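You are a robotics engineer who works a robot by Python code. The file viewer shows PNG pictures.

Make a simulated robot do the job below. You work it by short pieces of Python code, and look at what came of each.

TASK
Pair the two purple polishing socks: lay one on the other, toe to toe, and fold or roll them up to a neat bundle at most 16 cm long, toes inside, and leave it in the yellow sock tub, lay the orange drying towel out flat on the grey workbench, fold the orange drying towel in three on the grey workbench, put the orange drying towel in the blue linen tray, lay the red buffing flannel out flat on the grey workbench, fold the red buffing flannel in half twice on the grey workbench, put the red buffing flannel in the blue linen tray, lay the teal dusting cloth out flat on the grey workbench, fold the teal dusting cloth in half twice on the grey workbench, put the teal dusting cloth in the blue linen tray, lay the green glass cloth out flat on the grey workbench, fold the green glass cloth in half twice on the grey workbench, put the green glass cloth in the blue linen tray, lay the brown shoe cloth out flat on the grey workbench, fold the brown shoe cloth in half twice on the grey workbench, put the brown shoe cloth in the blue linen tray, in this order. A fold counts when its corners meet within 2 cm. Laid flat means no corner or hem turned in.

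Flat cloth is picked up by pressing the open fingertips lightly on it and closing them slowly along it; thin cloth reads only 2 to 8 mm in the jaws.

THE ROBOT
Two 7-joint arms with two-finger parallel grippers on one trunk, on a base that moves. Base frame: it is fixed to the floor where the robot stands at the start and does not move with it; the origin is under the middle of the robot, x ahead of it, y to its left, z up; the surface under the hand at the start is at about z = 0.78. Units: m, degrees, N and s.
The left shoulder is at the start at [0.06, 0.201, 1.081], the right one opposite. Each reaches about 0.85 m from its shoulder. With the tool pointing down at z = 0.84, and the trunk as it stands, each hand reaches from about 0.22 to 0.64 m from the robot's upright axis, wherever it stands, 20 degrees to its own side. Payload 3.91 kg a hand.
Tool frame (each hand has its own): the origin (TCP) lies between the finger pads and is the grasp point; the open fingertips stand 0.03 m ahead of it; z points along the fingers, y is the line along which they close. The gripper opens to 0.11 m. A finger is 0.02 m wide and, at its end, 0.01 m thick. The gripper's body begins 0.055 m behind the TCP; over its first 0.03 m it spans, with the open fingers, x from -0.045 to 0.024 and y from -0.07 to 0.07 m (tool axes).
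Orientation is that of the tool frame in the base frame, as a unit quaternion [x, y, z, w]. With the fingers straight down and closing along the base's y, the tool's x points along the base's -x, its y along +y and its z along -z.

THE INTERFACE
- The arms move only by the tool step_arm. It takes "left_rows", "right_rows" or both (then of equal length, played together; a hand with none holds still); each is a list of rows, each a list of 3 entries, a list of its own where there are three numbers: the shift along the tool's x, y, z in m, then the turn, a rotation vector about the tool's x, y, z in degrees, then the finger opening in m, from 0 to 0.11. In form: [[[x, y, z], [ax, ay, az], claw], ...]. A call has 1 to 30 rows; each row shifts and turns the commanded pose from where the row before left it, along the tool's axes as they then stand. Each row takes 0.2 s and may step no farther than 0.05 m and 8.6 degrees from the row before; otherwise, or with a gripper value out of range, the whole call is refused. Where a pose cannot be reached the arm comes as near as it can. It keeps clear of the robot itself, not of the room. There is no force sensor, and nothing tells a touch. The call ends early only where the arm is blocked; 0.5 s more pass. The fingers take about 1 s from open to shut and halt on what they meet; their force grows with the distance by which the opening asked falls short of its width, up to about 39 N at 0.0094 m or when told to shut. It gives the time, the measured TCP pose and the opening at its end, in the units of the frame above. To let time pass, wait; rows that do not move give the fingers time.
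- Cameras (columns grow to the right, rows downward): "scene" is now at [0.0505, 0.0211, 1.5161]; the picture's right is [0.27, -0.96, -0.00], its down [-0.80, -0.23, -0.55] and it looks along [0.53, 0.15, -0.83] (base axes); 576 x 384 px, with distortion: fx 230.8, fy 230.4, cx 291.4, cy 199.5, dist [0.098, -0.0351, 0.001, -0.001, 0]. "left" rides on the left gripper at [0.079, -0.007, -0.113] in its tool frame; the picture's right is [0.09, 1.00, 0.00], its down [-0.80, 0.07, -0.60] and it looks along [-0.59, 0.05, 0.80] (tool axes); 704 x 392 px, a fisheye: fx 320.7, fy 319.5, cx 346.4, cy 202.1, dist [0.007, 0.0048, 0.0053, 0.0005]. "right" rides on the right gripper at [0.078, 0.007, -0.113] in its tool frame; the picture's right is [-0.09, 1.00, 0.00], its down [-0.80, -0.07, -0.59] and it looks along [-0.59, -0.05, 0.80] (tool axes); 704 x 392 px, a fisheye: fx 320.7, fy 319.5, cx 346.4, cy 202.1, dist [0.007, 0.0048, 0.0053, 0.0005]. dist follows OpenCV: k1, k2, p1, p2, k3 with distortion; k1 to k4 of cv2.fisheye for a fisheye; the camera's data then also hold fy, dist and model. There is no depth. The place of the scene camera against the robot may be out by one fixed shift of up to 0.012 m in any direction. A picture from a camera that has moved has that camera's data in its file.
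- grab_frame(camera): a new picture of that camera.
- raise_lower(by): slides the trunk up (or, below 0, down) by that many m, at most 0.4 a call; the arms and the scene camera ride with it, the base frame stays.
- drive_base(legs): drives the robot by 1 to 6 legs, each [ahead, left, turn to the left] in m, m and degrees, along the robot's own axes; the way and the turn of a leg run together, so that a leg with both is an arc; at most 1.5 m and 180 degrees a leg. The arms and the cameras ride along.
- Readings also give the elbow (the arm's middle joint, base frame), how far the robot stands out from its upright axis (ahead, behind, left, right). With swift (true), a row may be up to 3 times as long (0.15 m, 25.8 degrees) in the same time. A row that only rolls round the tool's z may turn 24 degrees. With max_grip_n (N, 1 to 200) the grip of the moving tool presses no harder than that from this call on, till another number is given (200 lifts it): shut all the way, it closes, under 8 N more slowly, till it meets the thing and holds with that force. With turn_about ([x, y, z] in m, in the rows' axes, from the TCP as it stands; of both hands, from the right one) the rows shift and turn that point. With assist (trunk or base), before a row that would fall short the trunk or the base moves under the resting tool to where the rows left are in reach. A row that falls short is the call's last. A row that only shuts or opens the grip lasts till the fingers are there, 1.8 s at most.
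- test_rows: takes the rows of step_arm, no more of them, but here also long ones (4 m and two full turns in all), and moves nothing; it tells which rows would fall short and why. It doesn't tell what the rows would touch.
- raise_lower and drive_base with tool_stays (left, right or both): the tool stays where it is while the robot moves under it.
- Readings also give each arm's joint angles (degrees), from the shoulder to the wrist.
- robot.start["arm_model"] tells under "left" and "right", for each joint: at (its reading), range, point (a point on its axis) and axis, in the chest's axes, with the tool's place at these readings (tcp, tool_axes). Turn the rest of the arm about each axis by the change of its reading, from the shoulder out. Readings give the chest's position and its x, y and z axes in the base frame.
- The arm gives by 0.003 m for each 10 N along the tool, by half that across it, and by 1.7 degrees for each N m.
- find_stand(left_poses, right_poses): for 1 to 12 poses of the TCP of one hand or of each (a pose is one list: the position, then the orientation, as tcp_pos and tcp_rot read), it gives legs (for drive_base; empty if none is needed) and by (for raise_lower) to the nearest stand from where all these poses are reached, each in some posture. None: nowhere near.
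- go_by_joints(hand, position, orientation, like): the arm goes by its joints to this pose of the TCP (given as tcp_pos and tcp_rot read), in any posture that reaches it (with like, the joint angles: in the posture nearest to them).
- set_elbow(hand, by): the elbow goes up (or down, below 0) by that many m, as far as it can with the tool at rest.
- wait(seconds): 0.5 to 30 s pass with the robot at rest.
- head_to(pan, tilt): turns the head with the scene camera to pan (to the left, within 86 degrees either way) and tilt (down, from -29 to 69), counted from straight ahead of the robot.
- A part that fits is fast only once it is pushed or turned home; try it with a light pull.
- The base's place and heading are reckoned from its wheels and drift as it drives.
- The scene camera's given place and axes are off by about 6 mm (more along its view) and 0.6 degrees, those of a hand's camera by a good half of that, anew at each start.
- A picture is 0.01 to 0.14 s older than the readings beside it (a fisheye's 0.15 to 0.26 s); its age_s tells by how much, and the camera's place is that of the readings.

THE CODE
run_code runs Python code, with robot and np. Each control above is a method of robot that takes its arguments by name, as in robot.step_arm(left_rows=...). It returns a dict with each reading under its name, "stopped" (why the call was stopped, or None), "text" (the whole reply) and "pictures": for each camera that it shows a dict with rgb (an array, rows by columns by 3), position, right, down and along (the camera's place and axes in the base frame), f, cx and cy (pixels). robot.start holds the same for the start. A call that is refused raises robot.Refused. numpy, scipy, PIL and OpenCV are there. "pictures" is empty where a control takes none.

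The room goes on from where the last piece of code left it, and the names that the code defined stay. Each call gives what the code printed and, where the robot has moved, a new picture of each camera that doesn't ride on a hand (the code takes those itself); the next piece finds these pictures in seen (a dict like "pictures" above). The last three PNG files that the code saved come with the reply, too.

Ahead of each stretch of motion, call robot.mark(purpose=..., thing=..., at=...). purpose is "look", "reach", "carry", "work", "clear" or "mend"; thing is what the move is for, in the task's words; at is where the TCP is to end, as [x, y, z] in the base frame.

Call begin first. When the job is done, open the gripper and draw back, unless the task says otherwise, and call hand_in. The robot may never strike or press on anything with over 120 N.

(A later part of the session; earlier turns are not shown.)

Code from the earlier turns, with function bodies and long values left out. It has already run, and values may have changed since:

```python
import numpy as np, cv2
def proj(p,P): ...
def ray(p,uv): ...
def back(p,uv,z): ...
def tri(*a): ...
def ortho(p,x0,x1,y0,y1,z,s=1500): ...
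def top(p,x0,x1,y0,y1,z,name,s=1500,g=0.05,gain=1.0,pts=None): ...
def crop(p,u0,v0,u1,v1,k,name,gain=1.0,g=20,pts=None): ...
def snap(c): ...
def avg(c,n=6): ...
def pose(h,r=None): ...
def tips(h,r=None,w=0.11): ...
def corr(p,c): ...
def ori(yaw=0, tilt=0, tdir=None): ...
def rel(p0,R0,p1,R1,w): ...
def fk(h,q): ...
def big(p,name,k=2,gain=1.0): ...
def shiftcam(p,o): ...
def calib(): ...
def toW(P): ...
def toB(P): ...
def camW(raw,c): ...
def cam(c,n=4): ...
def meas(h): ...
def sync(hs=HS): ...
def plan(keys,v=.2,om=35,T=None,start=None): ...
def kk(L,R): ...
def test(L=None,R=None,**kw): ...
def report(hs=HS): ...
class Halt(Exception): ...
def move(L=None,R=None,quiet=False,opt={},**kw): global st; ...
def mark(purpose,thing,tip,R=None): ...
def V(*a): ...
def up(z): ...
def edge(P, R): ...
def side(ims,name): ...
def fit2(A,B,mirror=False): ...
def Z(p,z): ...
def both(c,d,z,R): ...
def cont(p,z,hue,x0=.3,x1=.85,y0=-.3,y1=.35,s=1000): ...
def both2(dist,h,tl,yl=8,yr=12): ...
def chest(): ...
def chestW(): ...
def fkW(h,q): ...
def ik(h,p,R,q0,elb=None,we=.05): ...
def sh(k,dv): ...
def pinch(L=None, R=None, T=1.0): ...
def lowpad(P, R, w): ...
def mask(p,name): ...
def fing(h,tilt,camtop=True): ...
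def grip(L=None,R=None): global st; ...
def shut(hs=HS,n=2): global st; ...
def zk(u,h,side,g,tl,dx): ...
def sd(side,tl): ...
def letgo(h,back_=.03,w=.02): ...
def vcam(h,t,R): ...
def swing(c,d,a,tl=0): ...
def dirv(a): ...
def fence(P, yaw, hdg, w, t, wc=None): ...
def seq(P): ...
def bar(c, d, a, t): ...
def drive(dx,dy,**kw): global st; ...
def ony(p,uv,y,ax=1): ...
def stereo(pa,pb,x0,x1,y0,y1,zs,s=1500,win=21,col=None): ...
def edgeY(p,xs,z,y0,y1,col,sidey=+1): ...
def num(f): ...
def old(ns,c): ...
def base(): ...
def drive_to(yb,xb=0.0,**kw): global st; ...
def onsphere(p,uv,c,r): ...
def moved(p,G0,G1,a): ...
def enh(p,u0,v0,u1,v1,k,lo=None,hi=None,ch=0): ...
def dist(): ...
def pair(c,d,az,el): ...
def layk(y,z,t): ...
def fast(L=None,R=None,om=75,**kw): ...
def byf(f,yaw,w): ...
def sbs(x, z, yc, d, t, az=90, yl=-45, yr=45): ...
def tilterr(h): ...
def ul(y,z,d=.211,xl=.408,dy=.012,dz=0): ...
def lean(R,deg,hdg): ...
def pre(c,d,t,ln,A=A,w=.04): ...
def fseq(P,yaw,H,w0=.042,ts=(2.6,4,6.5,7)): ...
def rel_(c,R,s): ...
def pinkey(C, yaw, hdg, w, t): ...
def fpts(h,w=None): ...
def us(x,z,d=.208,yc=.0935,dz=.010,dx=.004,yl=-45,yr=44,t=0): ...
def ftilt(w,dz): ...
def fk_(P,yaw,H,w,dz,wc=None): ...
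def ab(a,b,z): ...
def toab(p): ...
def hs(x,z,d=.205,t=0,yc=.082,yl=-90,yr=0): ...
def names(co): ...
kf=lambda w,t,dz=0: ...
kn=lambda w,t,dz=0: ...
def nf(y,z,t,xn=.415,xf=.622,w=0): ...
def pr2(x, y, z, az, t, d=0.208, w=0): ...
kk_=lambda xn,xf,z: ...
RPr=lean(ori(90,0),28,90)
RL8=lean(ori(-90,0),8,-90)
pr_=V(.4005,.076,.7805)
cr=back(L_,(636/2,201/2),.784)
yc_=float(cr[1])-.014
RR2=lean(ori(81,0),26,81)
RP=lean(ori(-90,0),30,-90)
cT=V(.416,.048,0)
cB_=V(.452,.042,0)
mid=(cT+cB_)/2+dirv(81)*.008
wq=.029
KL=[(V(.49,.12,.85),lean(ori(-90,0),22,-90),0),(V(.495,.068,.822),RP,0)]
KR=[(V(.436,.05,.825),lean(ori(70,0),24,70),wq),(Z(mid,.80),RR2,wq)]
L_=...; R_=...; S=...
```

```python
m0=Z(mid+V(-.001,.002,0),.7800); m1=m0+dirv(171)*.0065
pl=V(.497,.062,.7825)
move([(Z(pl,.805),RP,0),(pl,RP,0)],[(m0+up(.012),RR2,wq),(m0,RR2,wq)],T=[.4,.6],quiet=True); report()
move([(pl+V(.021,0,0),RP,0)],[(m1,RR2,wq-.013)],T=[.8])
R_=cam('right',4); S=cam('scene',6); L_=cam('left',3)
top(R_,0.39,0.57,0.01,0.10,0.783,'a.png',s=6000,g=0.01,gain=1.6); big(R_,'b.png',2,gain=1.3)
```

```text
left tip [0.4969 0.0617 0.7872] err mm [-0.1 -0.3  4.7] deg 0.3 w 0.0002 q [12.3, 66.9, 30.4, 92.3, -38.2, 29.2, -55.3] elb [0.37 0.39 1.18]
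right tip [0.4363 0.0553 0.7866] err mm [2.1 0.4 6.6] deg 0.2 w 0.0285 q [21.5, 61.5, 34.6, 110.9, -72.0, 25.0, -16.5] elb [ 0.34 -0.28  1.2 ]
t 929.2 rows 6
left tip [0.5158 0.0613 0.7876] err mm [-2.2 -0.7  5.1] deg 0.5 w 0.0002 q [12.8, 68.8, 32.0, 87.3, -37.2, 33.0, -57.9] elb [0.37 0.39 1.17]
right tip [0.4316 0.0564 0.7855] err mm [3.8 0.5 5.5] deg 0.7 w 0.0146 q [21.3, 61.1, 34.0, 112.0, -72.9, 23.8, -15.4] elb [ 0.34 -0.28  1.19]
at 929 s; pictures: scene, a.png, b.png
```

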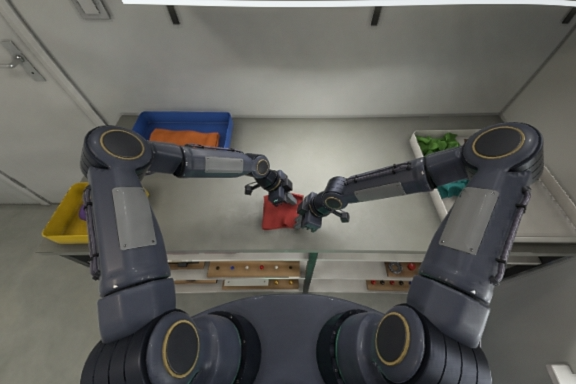

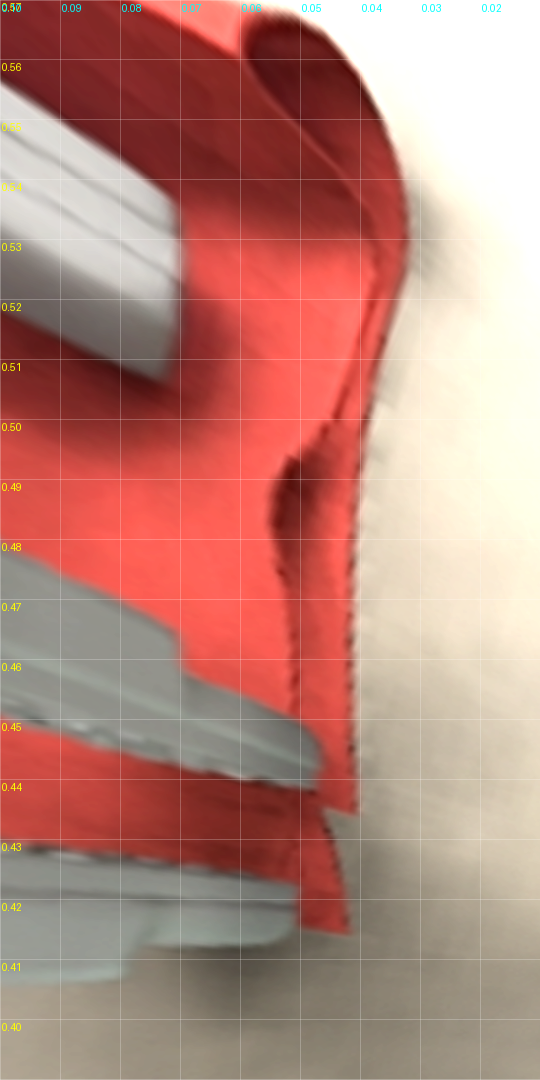

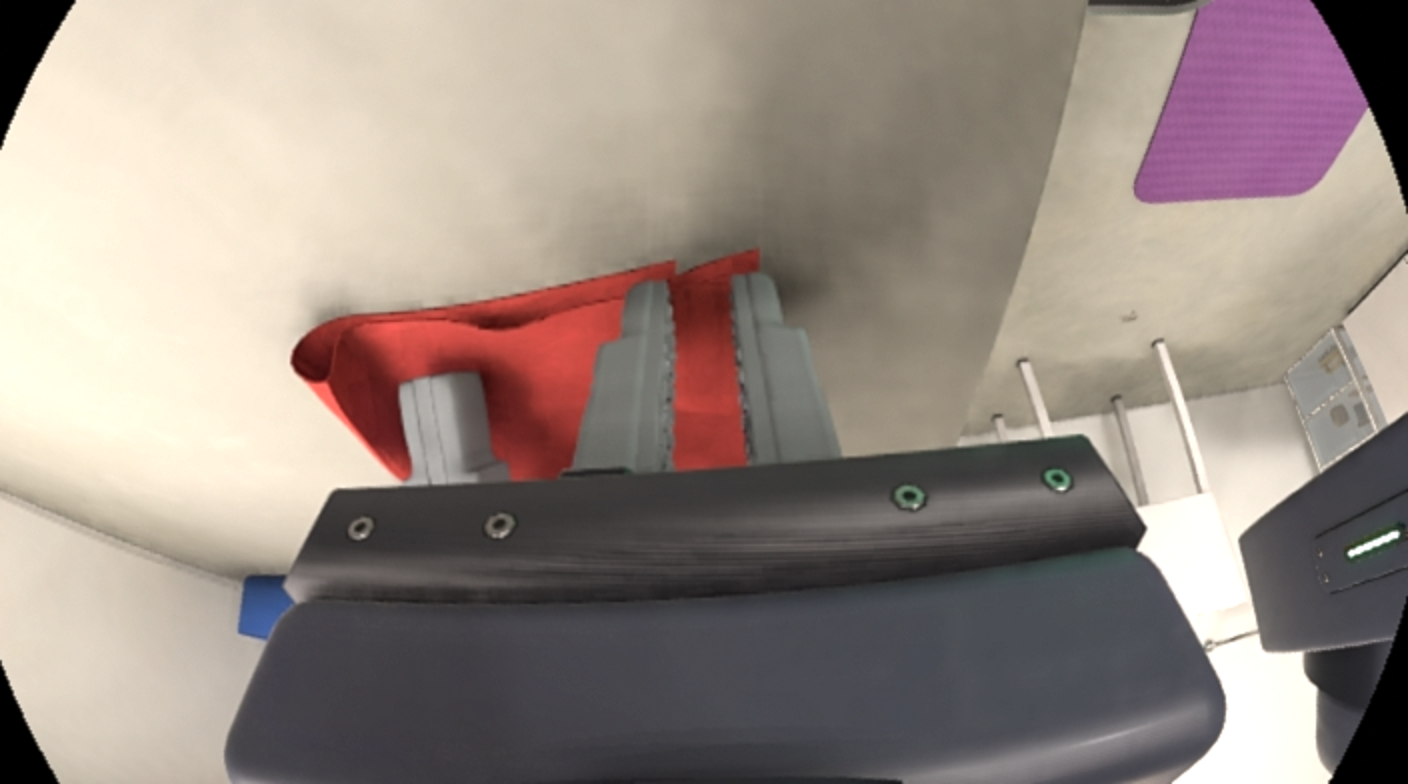

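```python
m2=m1+dirv(171)*.0055
mark('mend','red buffing flannel',V(.56,.062,.787),RP)
move([(V(.518,.062,.7925),RP,0)],None,T=[.3],quiet=True)
move(None,[(m2,RR2,.005)],T=[.7],quiet=True)
R0=cam('right',3)
move([(V(.540,.060,.7885),RP,0),(V(.556,.058,.7865),RP,0),(V(.556,.058,.782),RP,0)],None,T=[.6,.5,.3])
R_=cam('right',4)
side([top(R0,0.39,0.59,0.01,0.10,0.783,None,s=5000,g=0.01,gain=1.6),top(R_,0.39,0.59,0.01,0.10,0.783,None,s=5000,g=0.01,gain=1.6)],'a.png'); big(R_,'b.png',2,gain=1.3)
```

```text
t 934.5 rows 9
left tip [0.5555 0.0569 0.7872] err mm [-0.5 -1.1  5.2] deg 0.3 w 0.0002 q [11.6, 72.6, 33.5, 77.3, -35.8, 39.0, -61.4] elb [0.38 0.38 1.15]
at 935 s; pictures: scene, a.png, b.png
```

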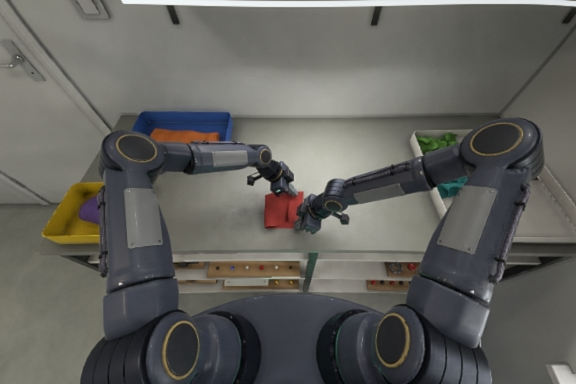

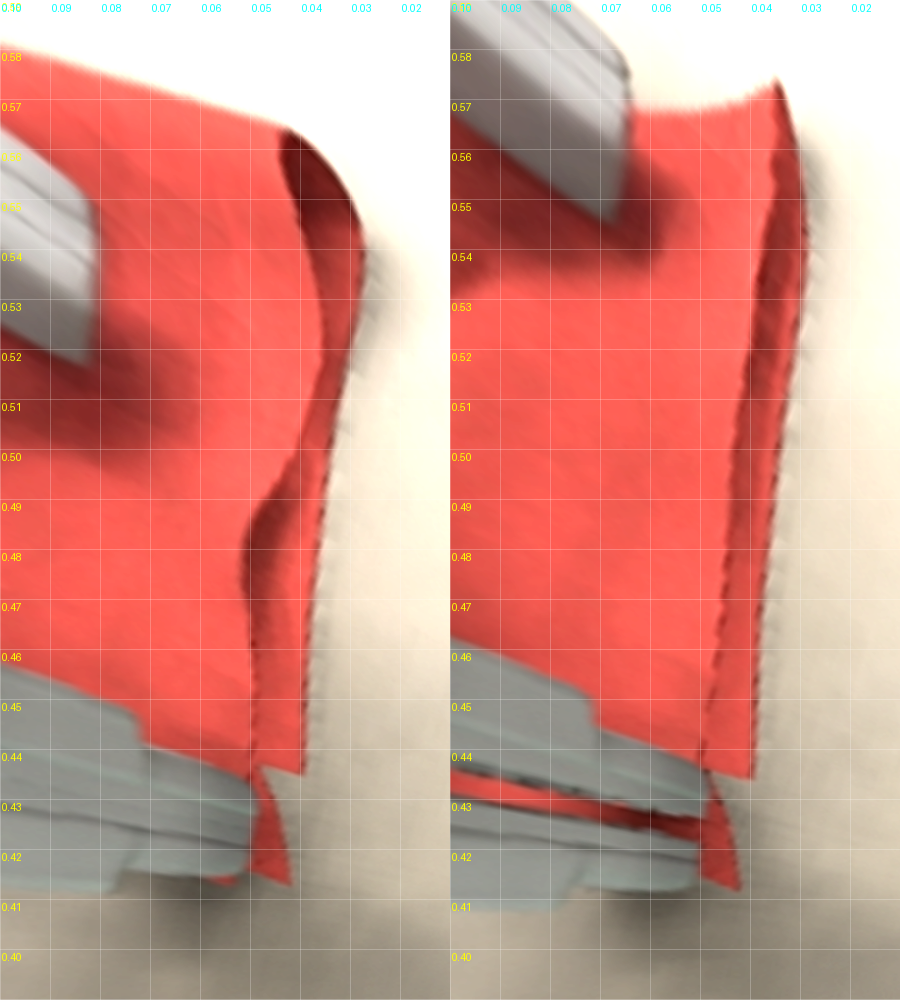

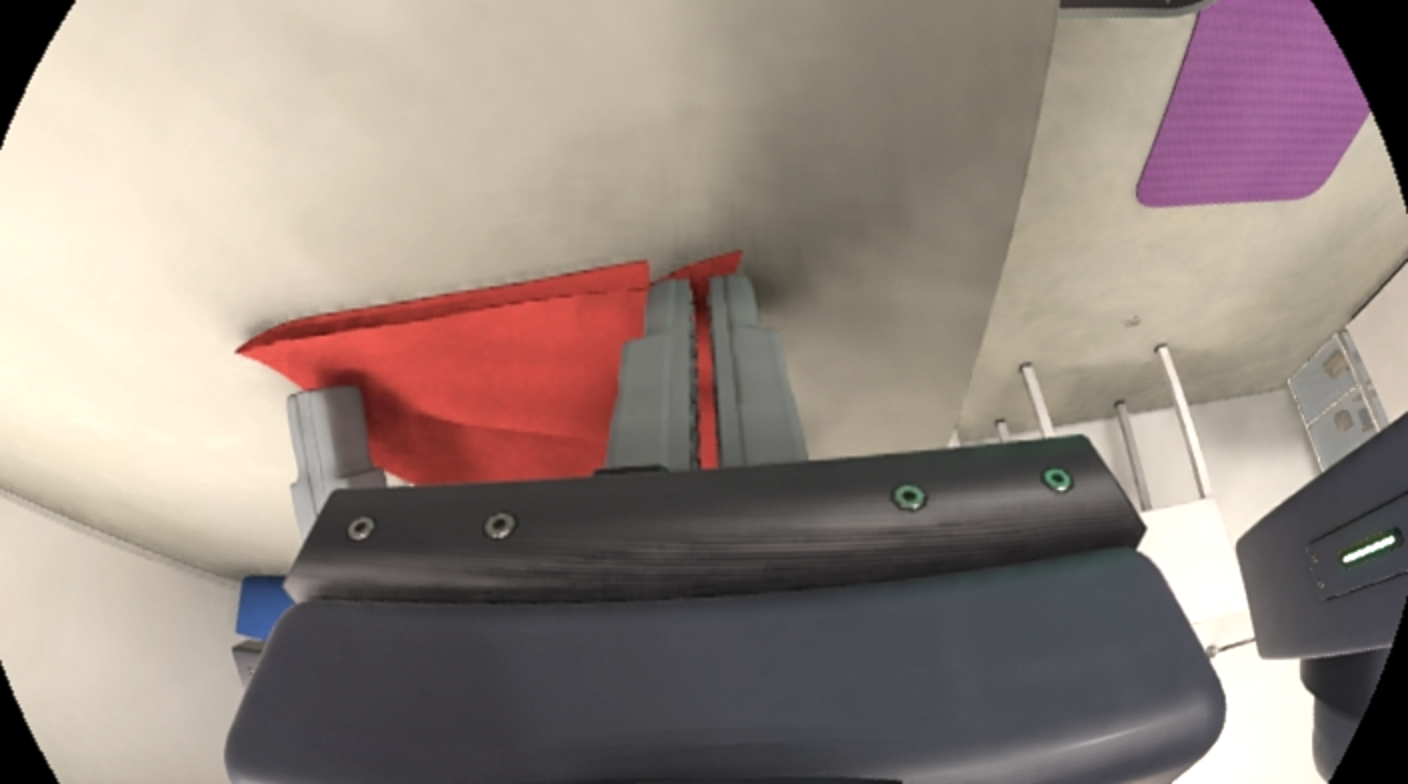

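```python
m3=m2+V(.011,-.002,.0015)
mark('mend','red buffing flannel',m3,RR2)
move(None,[(m3,RR2,.005)],T=[.7],quiet=True)
KL=[(V(.556,.06,.81),RP,0),(V(.55,.12,.85),lean(ori(-90,0),10,-90),.04)]; KR=[(m3+up(.025),RR2,.005),(V(.452,.07,.835),ori(48,20,48),.05)]
fast(KL,KR,om=60)
L_=cam('left',3); R_=cam('right',5); S=cam('scene',6)
side([top(R_,0.38,0.48,0.01,0.12,0.782,None,s=7000,g=0.01,gain=1.6),top(S,0.38,0.58,-0.0,0.21,0.785,None,s=3800,g=0.02,gain=1.2)],'a.png'); big(R_,'b.png',2,gain=1.3); big(L_,'c.png',2)
```

```text
test 5 every row is in reach
t 937.6 rows 5
left tip [0.5484 0.1207 0.8522] err mm [-1.6  0.7  2.2] deg 0.3 w 0.04 q [1.1, 59.1, 24.4, 80.2, -40.2, 52.9, -50.1] elb [0.35 0.35 1.24]
right tip [0.4551 0.0698 0.8343] err mm [ 3.1 -0.2 -0.7] deg 0.2 w 0.0499 q [0.0, 50.8, 23.3, 113.3, -79.3, 26.2, 38.4] elb [ 0.33 -0.19  1.28]
at 938 s; pictures: scene, a.png, b.png, c.png
```

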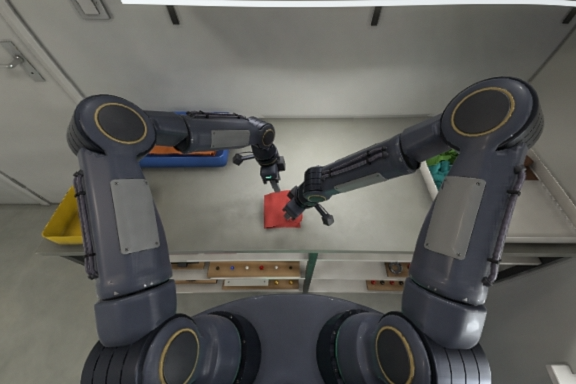

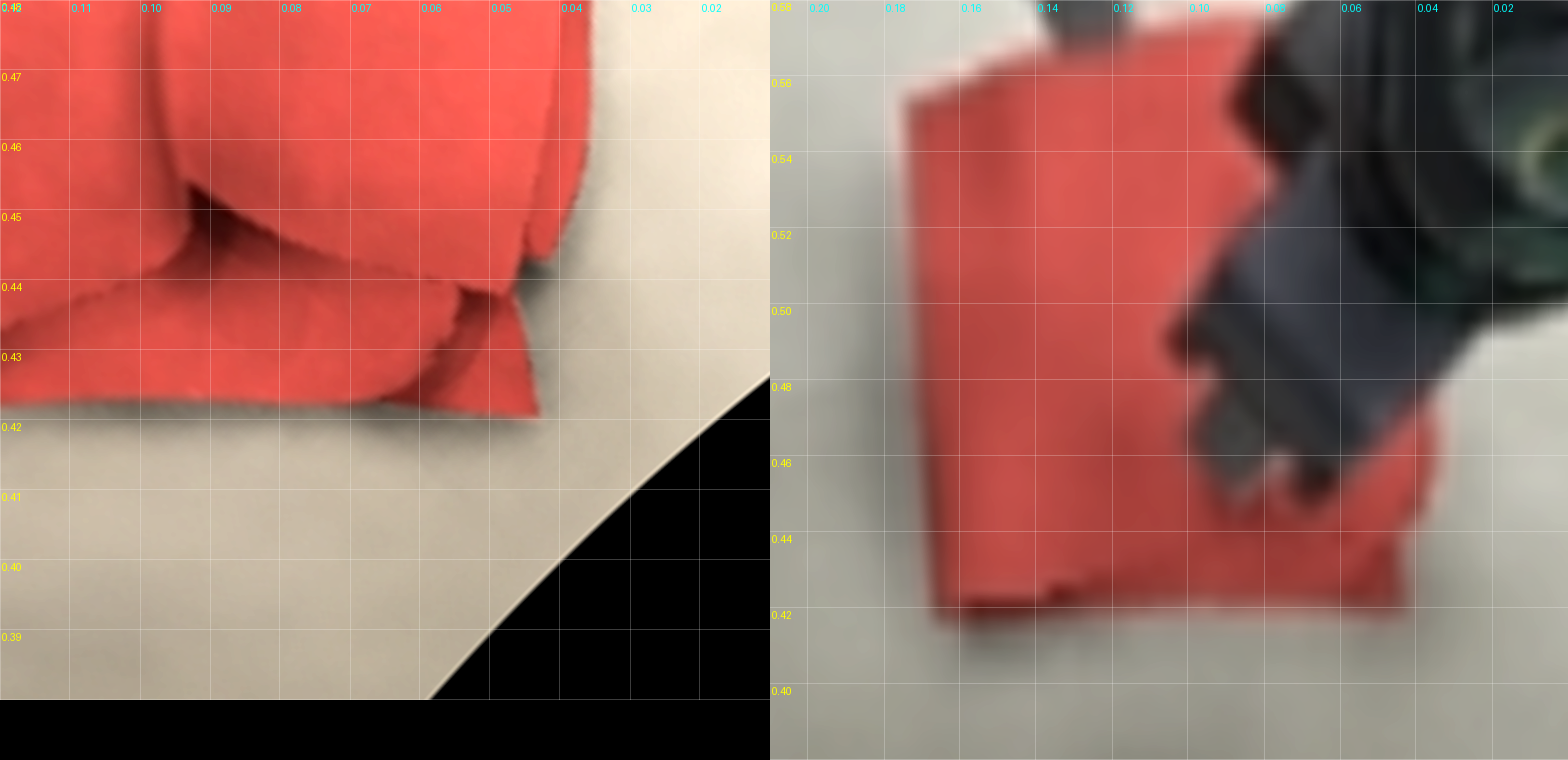

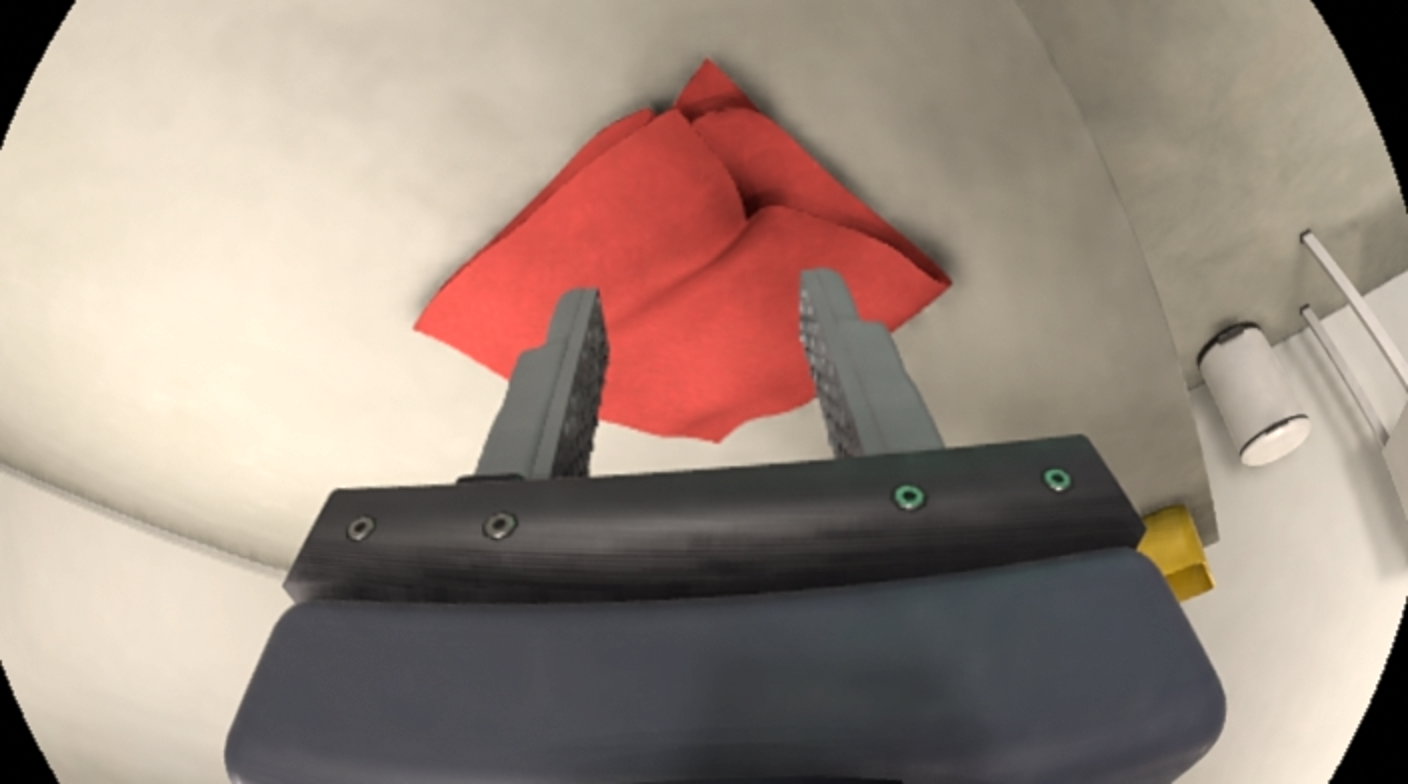

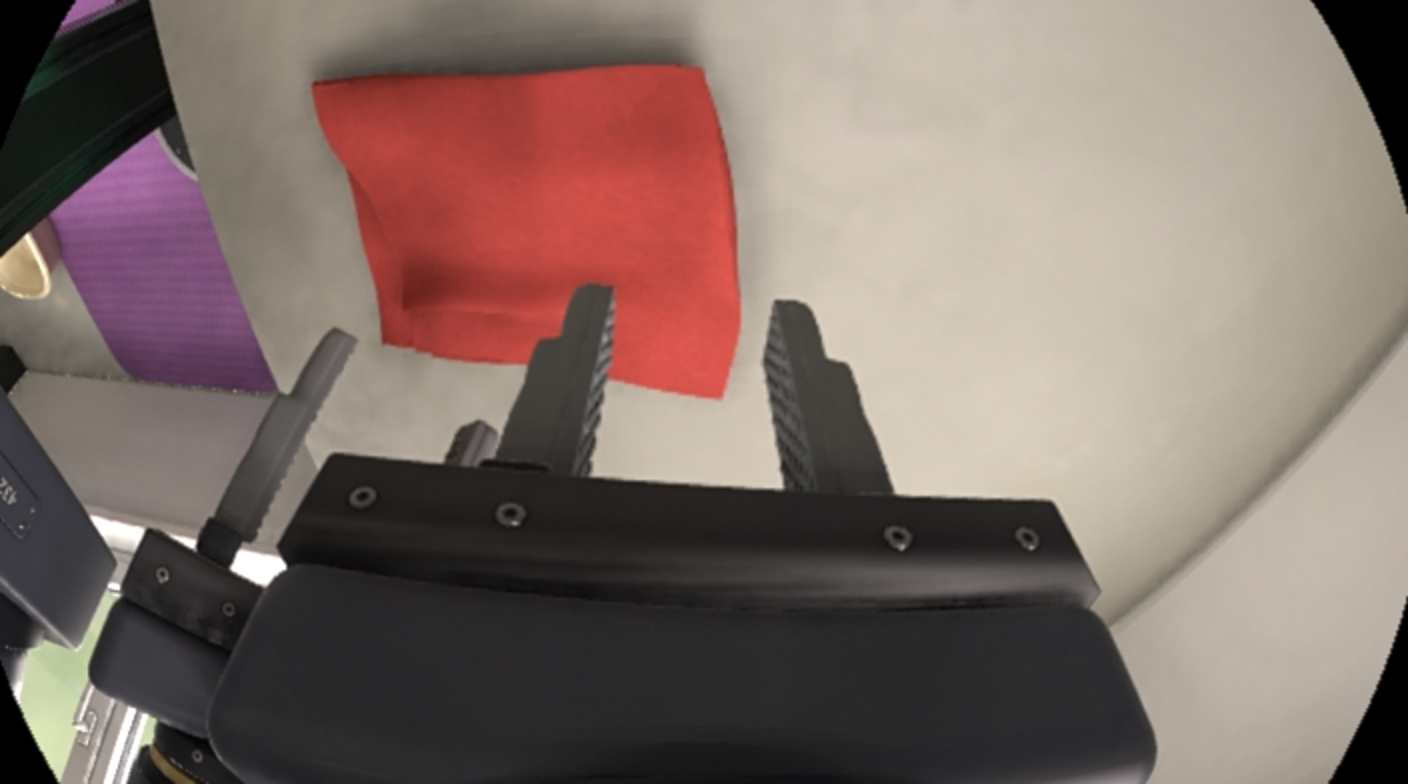

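```python
pl=V(.568,.075,.779); pr_=V(.421,.055,.779)
KL=[(Z(pl,.81),ori(-90,0),0)]; KR=[(Z(pr_,.805),ori(90,0),0)]
mark('mend','red buffing flannel',pr_,ori(90,0))
if fast(KL,KR,om=60):
    move([(pl,ori(-90,0),0)],[(pr_,ori(90,0),0)],v=.07)
    move(None,[(pr_+V(.011,0,0),ori(90,0),0)],T=[.7])
    KL=[(Z(pl,.81),ori(-90,0),0),(V(.56,.11,.835),ori(-90,0),.05)]; KR=[(pr_+V(.011,0,.025),ori(90,0),0),(V(.452,.07,.835),ori(48,20,48),.05)]
    fast(KL,KR,om=60)
    L_=cam('left',3); R_=cam('right',5); S=cam('scene',6)
    side([top(R_,0.39,0.49,0.01,0.12,0.782,None,s=7000,g=0.01,gain=1.6),top(L_,0.39,0.60,0.01,0.20,0.785,None,s=3800,g=0.02,gain=1.2)],'a.png'); big(R_,'b.png',2,gain=1.3)
```

```text
test 6 every row is in reach
t 939.3 rows 6
left tip [0.5681 0.0765 0.8103] err mm [0.1 1.5 0.3] deg 0.3 w 0.0 q [-10.5, 70.3, 18.4, 67.0, -43.8, 59.4, -43.9] elb [0.38 0.27 1.21]
right tip [0.4236 0.0539 0.8045] err mm [ 2.6 -1.1 -0.5] deg 0.3 w 0.0 q [1.2, 60.4, 31.3, 105.0, -67.3, 51.3, -14.1] elb [ 0.36 -0.18  1.23]
t 940.6 rows 4
left tip [0.5675 0.0763 0.7808] err mm [-0.5  1.3  1.8] deg 0.3 w 0.0 q [-10.1, 73.8, 17.3, 65.8, -44.6, 56.8, -43.8] elb [0.38 0.26 1.19]
right tip [0.4221 0.0551 0.7817] err mm [1.1 0.1 2.7] deg 0.4 w 0.0 q [0.7, 63.2, 28.8, 104.4, -70.0, 48.7, -12.4] elb [ 0.37 -0.17  1.23]
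t 942.0 rows 5
right tip [0.4332 0.0567 0.7818] err mm [1.2 1.7 2.8] deg 0.5 w 0.0 q [1.1, 63.7, 29.2, 102.1, -68.8, 49.6, -14.9] elb [ 0.37 -0.18  1.22]
test 7 every row is in reach
t 943.8 rows 7
left tip [0.5591 0.1105 0.8372] err mm [-0.9  0.5  2.2] deg 0.1 w 0.05 q [-6.9, 64.1, 19.8, 73.4, -44.3, 59.4, -44.8] elb [0.37 0.3  1.23]
right tip [0.4531 0.071  0.8348] err mm [ 1.1  1.  -0.2] deg 0.3 w 0.0496 q [-1.2, 50.3, 21.9, 113.7, -78.7, 25.1, 38.5] elb [ 0.32 -0.19  1.29]
at 944 s; pictures: scene, a.png, b.png
```

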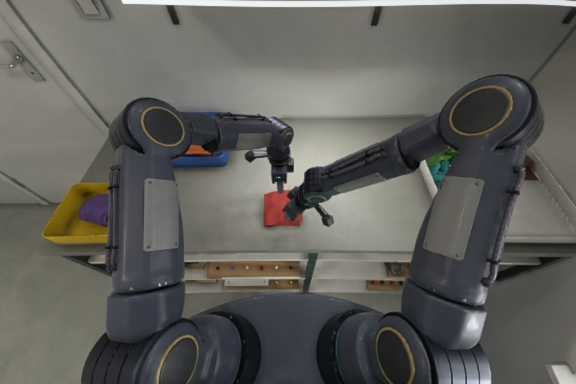

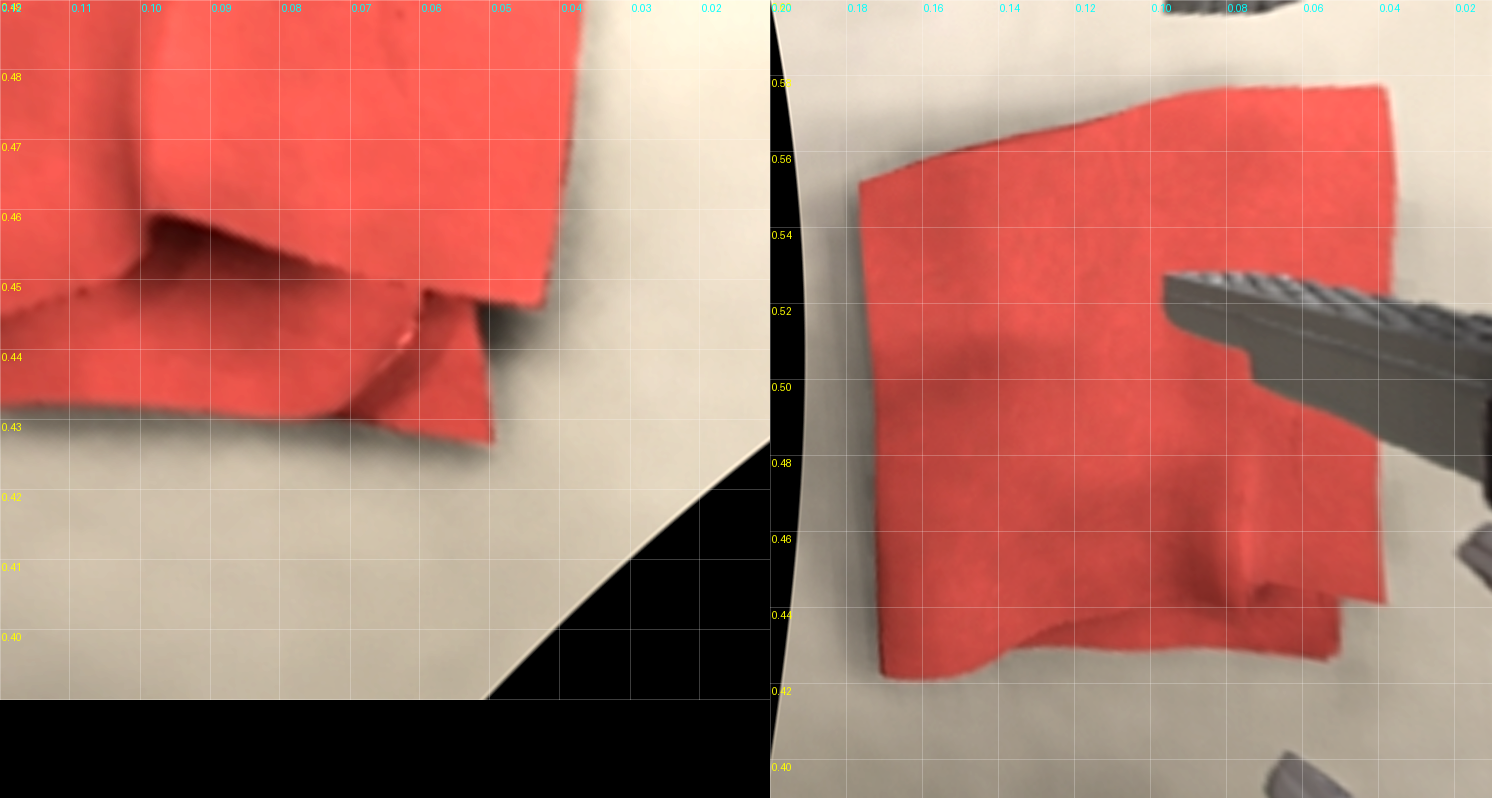

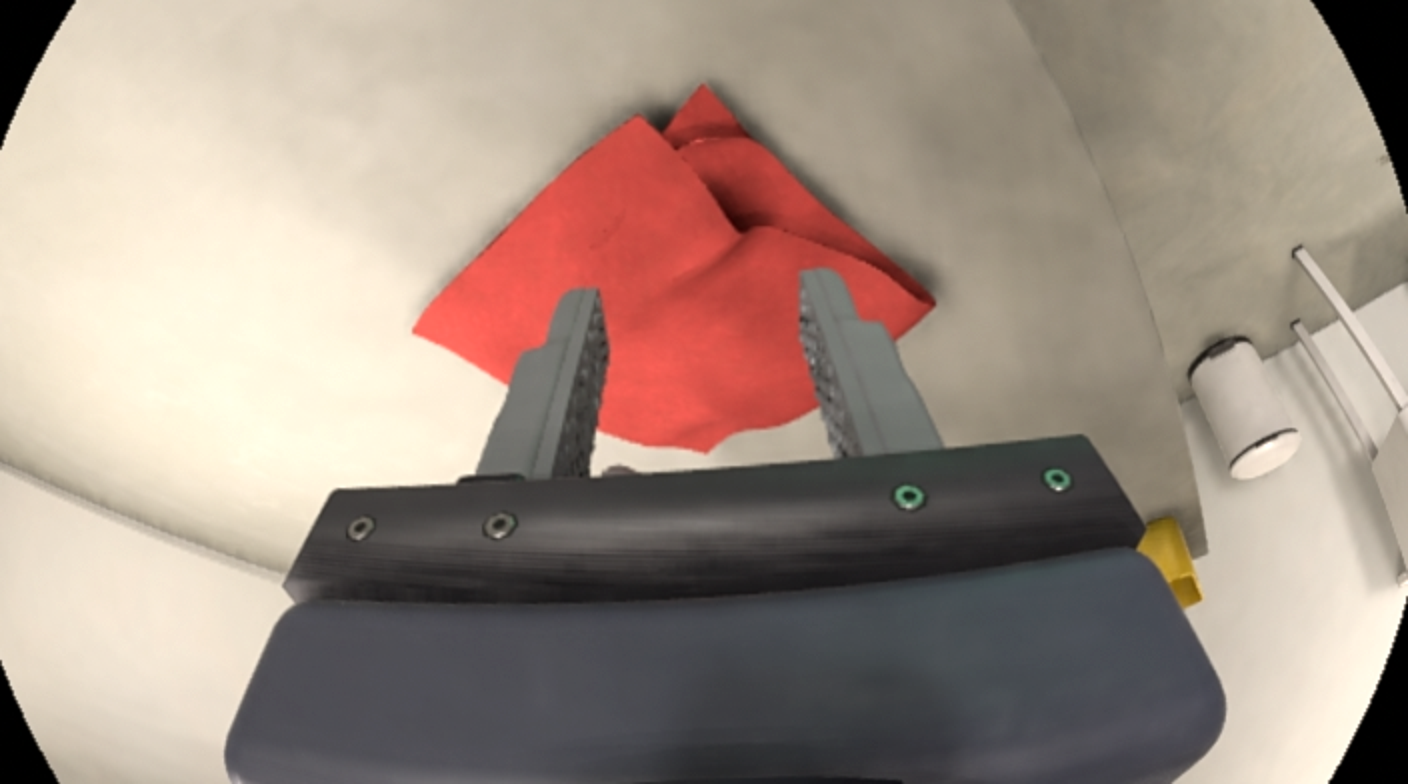

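```python
def lf(P,yaw,hdg,w,dz,ln,lh,wc=None):
    # fence grip with the hand also leaning by ln toward lh; P: contact edge of the inner finger's pad
    t=min(7.,np.degrees(np.arcsin(min(1,dz/max(w,1e-3))))); c,R,ww=fence(P,yaw,hdg,w,t,wc)
    s=np.sin(np.radians(ln)); return (c+up(.01*s)+dirv(lh)*.009*(ln>3),lean(R,ln,lh),ww)
PG=V(.532,.098,.7785)
G=[lf(PG,95,185,w,.003,27,95) for w in(.05,.034,.018)]+[lf(PG+up(.002),95,185,.006,.0007,27,95,0)]
KL=[(V(.555,.12,.87),ori(-30,5,60),.05),(V(.555,.115,.86),ori(40,15,80),.05),(G[0][0]+up(.025),G[0][1],.05)]
KR=[(V(.45,.0,.87),ori(45,10,45),.04),(V(.45,-.10,.90),ori(45,5,45),.04),(V(.45,-.17,.92),ori(45,0),.04)]
print(test(KL+G,KR+[KR[-1]]*4,om=60,lim=24))
```

```text
test 21 every row is in reach
True
at 944 s; pictures: scene
```

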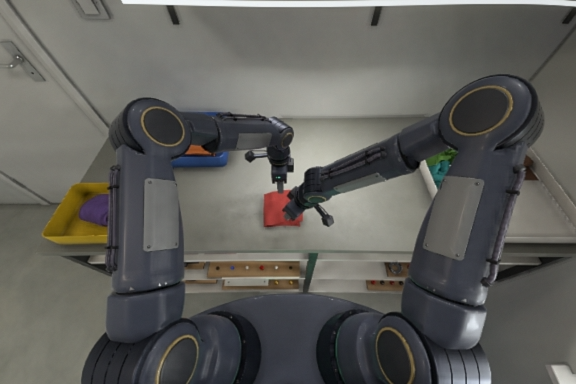

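```python
import inspect
print(report())
print(KL); print(KR); 
for g in G: print(g)
p=cam('scene',3)
top(p,0.33,1.0,-0.9,0.85,0.785,'a.png',s=700)
big(p,'b.png',2)
```

```text
left tip [0.5591 0.1105 0.8372] err mm [-0.9  0.5  2.2] deg 0.1 w 0.05 q [-6.9, 64.1, 19.8, 73.4, -44.3, 59.4, -44.8] elb [0.37 0.3  1.23]
right tip [0.4531 0.071  0.8348] err mm [ 1.1  1.  -0.2] deg 0.3 w 0.0496 q [-1.2, 50.3, 21.9, 113.7, -78.7, 25.1, 38.5] elb [ 0.32 -0.19  1.29]
None
[(array([0.555, 0.12 , 0.87 ]), Rotation.from_matrix(array([[-0.866 ,  0.4981,  0.0436],
                            [ 0.5   ,  0.8627,  0.0755],
                            [-0.    ,  0.0872, -0.9962]])), 0.05), (array([0.555, 0.115, 0.86 ]), Rotation.from_matrix(array([[-0.7615, -0.6466,  0.0449],
                            [-0.6171,  0.7445,  0.2549],
                            [-0.1983,  0.1664, -0.9659]])), 0.05), (array([0.5561, 0.1091, 0.8065]), Rotation.from_matrix(array([[ 0.0777, -0.992 , -0.0993],
                            [-0.8876, -0.1141,  0.4462],
                            [-0.454 ,  0.0535, -0.8894]])), 0.05)]
[(array([0.45, 0.  , 0.87]), Rotation.from_matrix(array([[-0.6964, -0.7071,  0.1228],
                            [-0.6964,  0.7071,  0.1228],
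                            [-0.1736, -0.    , -0.9848]])), 0.04), (array([ 0.45, -0.1 ,  0.9 ]), Rotation.from_matrix(array([[-0.7044, -0.7071,  0.0616],
                            [-0.7044,  0.7071,  0.0616],
                            [-0.0872, -0.    , -0.9962]])), 0.04), (array([ 0.45, -0.17,  0.92]), Rotation.from_matrix(array([[-0.7071, -0.7071,  0.    ],
                            [-0.7071,  0.7071,  0.    ],
                            [-0.    ,  0.    , -1.    ]])), 0.04)]
(array([0.5561, 0.1091, 0.7815]), Rotation.from_matrix(array([[ 0.0777, -0.992 , -0.0993],
                            [-0.8876, -0.1141,  0.4462],
                            [-0.454 ,  0.0535, -0.8894]])), 0.05)
(array([0.5481, 0.1084, 0.7815]), Rotation.from_matrix(array([[ 0.0777, -0.9888, -0.1273],
                            [-0.8876, -0.1267,  0.4428],
                            [-0.454 ,  0.0786, -0.8875]])), 0.034)
(array([0.5401, 0.1077, 0.7819]), Rotation.from_matrix(array([[ 0.0777, -0.9839, -0.1607],
                            [-0.8876, -0.1416,  0.4383],
                            [-0.454 ,  0.1086, -0.8844]])), 0.018)
(array([0.5342, 0.1072, 0.7847]), Rotation.from_matrix(array([[ 0.0777, -0.9848, -0.1555],
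                            [-0.8876, -0.1393,  0.439 ],
                            [-0.454 ,  0.104 , -0.8849]])), 0)
at 944 s; pictures: a.png, b.png
```

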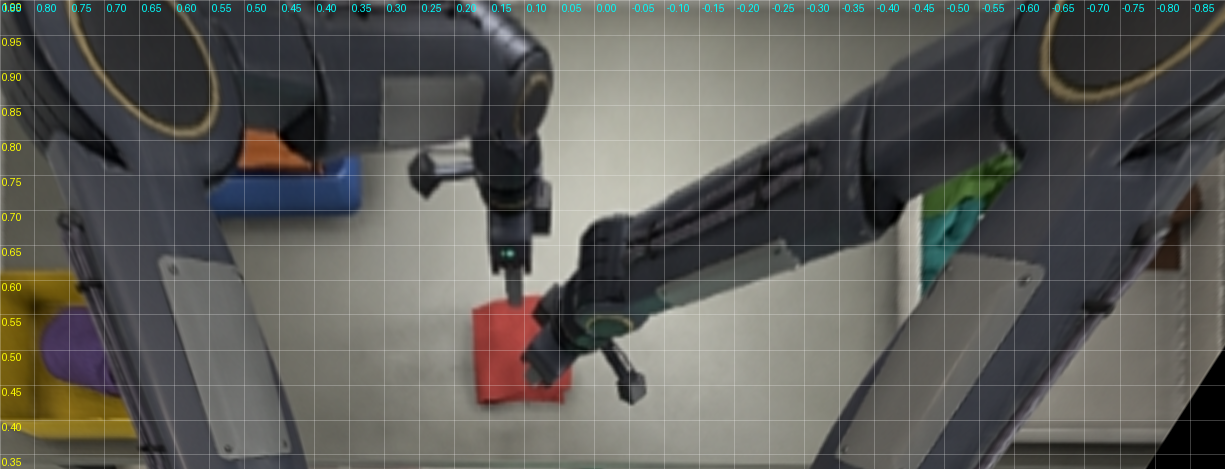

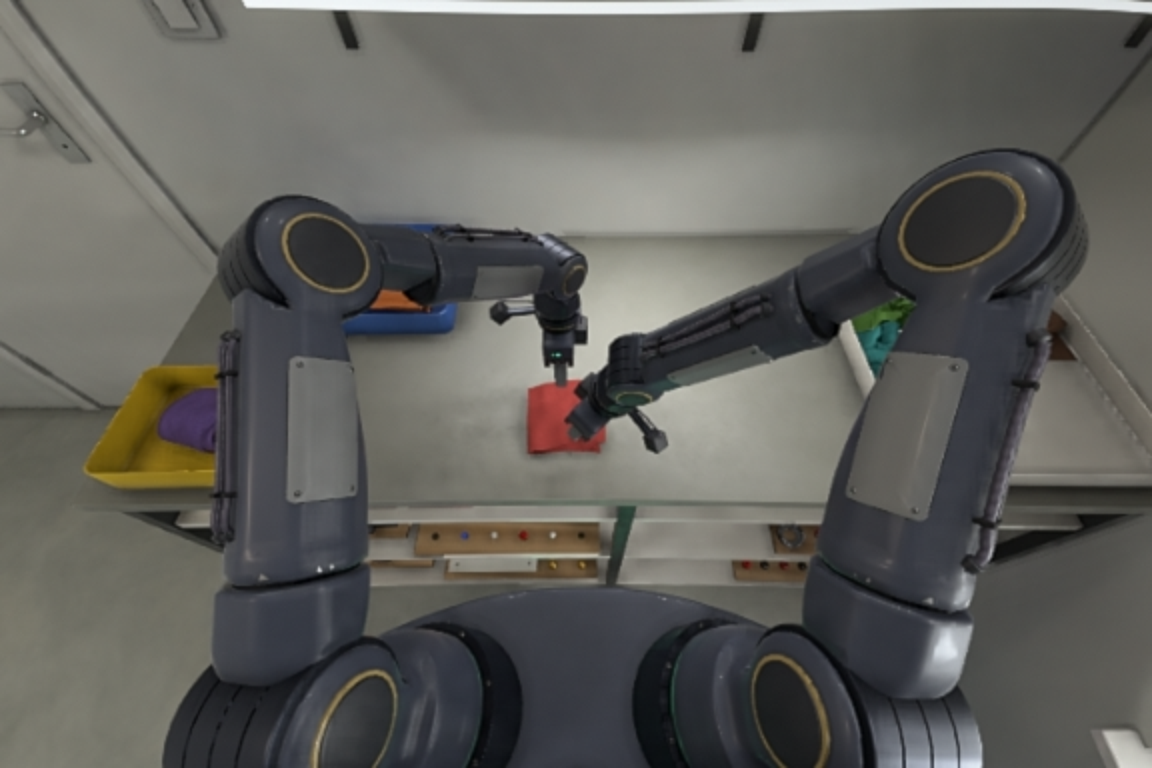

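```python
pl=cam('left',4); pr=cam('right',4)
big(pl,'a.png',2); big(pr,'b.png',2)
i1=top(pl,0.40,0.60,0.0,0.21,0.785,None,s=3000,g=0.02); i2=top(pr,0.40,0.60,0.0,0.21,0.785,None,s=3000,g=0.02)
side([i1,i2],'c.png')
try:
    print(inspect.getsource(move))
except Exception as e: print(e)
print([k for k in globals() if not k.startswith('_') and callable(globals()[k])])
```

```text
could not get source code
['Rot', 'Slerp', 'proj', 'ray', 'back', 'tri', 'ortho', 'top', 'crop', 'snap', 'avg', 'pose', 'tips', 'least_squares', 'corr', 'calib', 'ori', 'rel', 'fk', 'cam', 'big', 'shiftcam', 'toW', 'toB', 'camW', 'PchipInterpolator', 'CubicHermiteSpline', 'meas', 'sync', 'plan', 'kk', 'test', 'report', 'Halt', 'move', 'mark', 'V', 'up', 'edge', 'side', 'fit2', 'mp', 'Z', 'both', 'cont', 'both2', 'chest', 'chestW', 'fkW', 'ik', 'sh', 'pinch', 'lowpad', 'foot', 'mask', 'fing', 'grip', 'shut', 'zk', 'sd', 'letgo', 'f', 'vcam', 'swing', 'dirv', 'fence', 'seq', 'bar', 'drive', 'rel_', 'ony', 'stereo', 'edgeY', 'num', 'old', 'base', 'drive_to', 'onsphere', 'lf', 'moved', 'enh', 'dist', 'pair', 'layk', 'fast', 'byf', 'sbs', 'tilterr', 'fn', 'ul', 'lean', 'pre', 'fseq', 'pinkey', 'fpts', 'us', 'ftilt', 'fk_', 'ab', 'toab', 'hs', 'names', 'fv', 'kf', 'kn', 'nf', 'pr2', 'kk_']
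at 944 s; pictures: a.png, b.png, c.png
```

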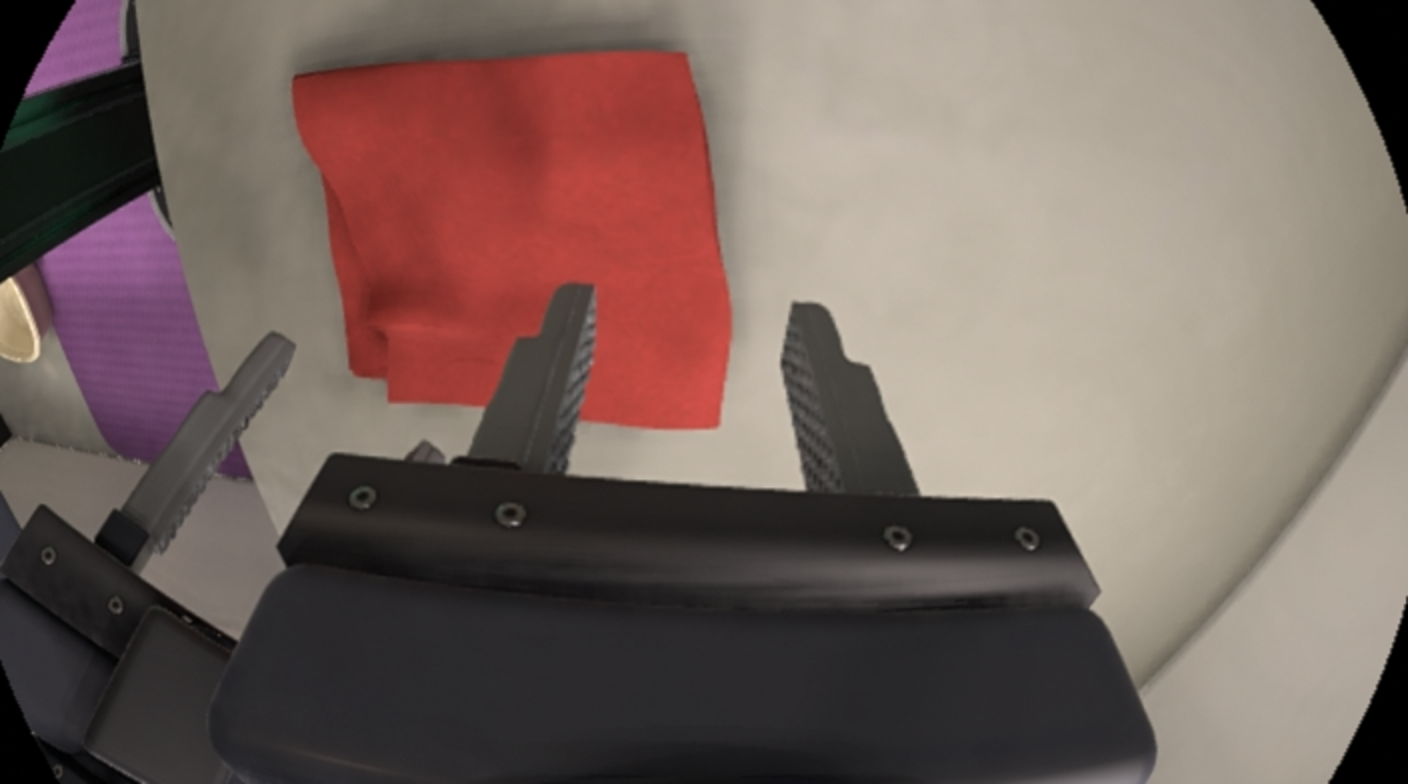

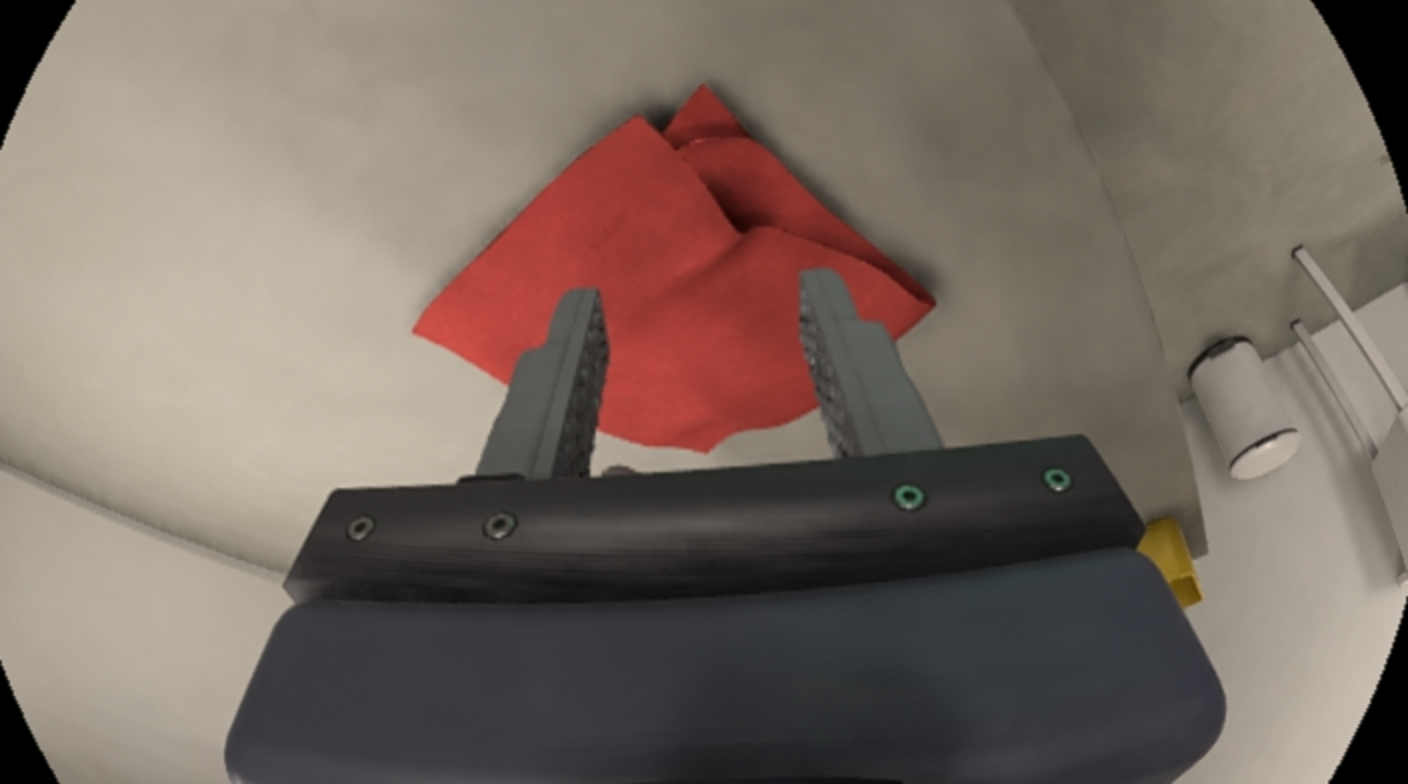

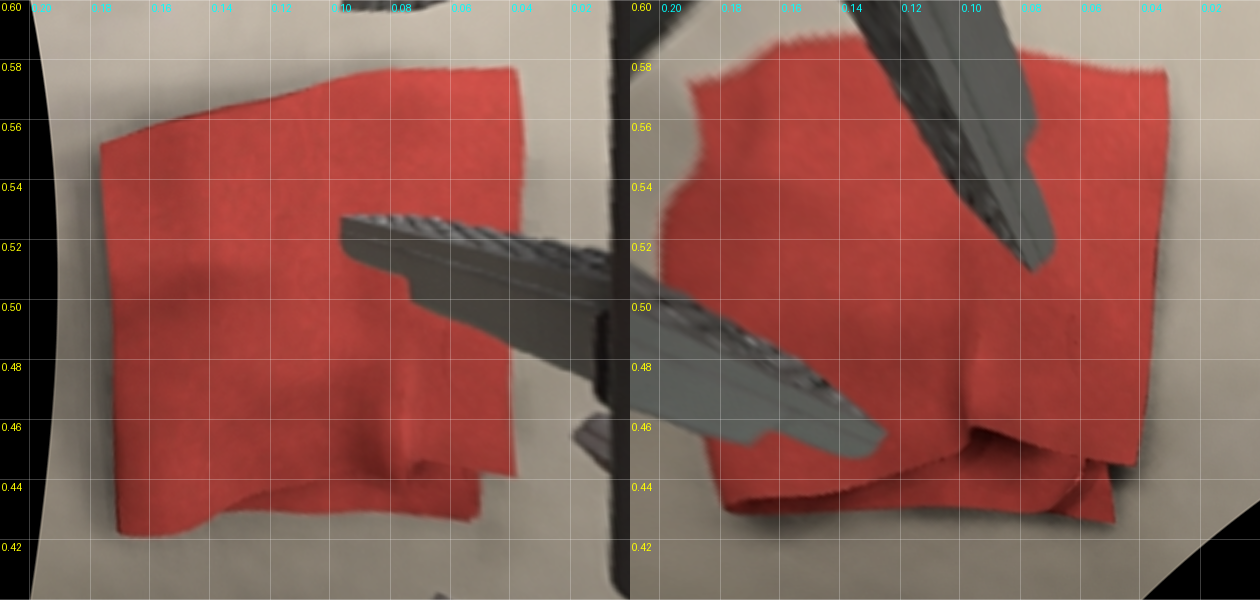

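```python
mark('reach','red buffing flannel',G[0][0],G[0][1])
fast(KL,KR,om=60)
pl=cam('left',4); big(pl,'a.png',2)
top(pl,0.40,0.62,0.0,0.21,0.785,'b.png',s=3000,g=0.02)
print(fpts('left'))
```

```text
test 17 every row is in reach
t 948.4 rows 17
left tip [0.5546 0.1087 0.8075] err mm [-1.4 -0.5  1. ] deg 0.2 w 0.05 q [-36.1, 82.9, -25.8, 51.9, -12.4, 75.1, 129.2] elb [0.34 0.11 1.19]
right tip [ 0.4507 -0.1698  0.9199] err mm [ 0.7  0.2 -0.1] deg 0.3 w 0.0398 q [30.4, 31.3, 35.4, 106.1, -46.0, 57.6, -14.9] elb [ 0.22 -0.3   1.33]
([(array([0.5794, 0.1116, 0.8062]), array([0.5864, 0.1124, 0.8058])), (array([0.5298, 0.1058, 0.8088]), array([0.5229, 0.105 , 0.8092]))], -0.0045)
at 948 s; pictures: scene, a.png, b.png
```

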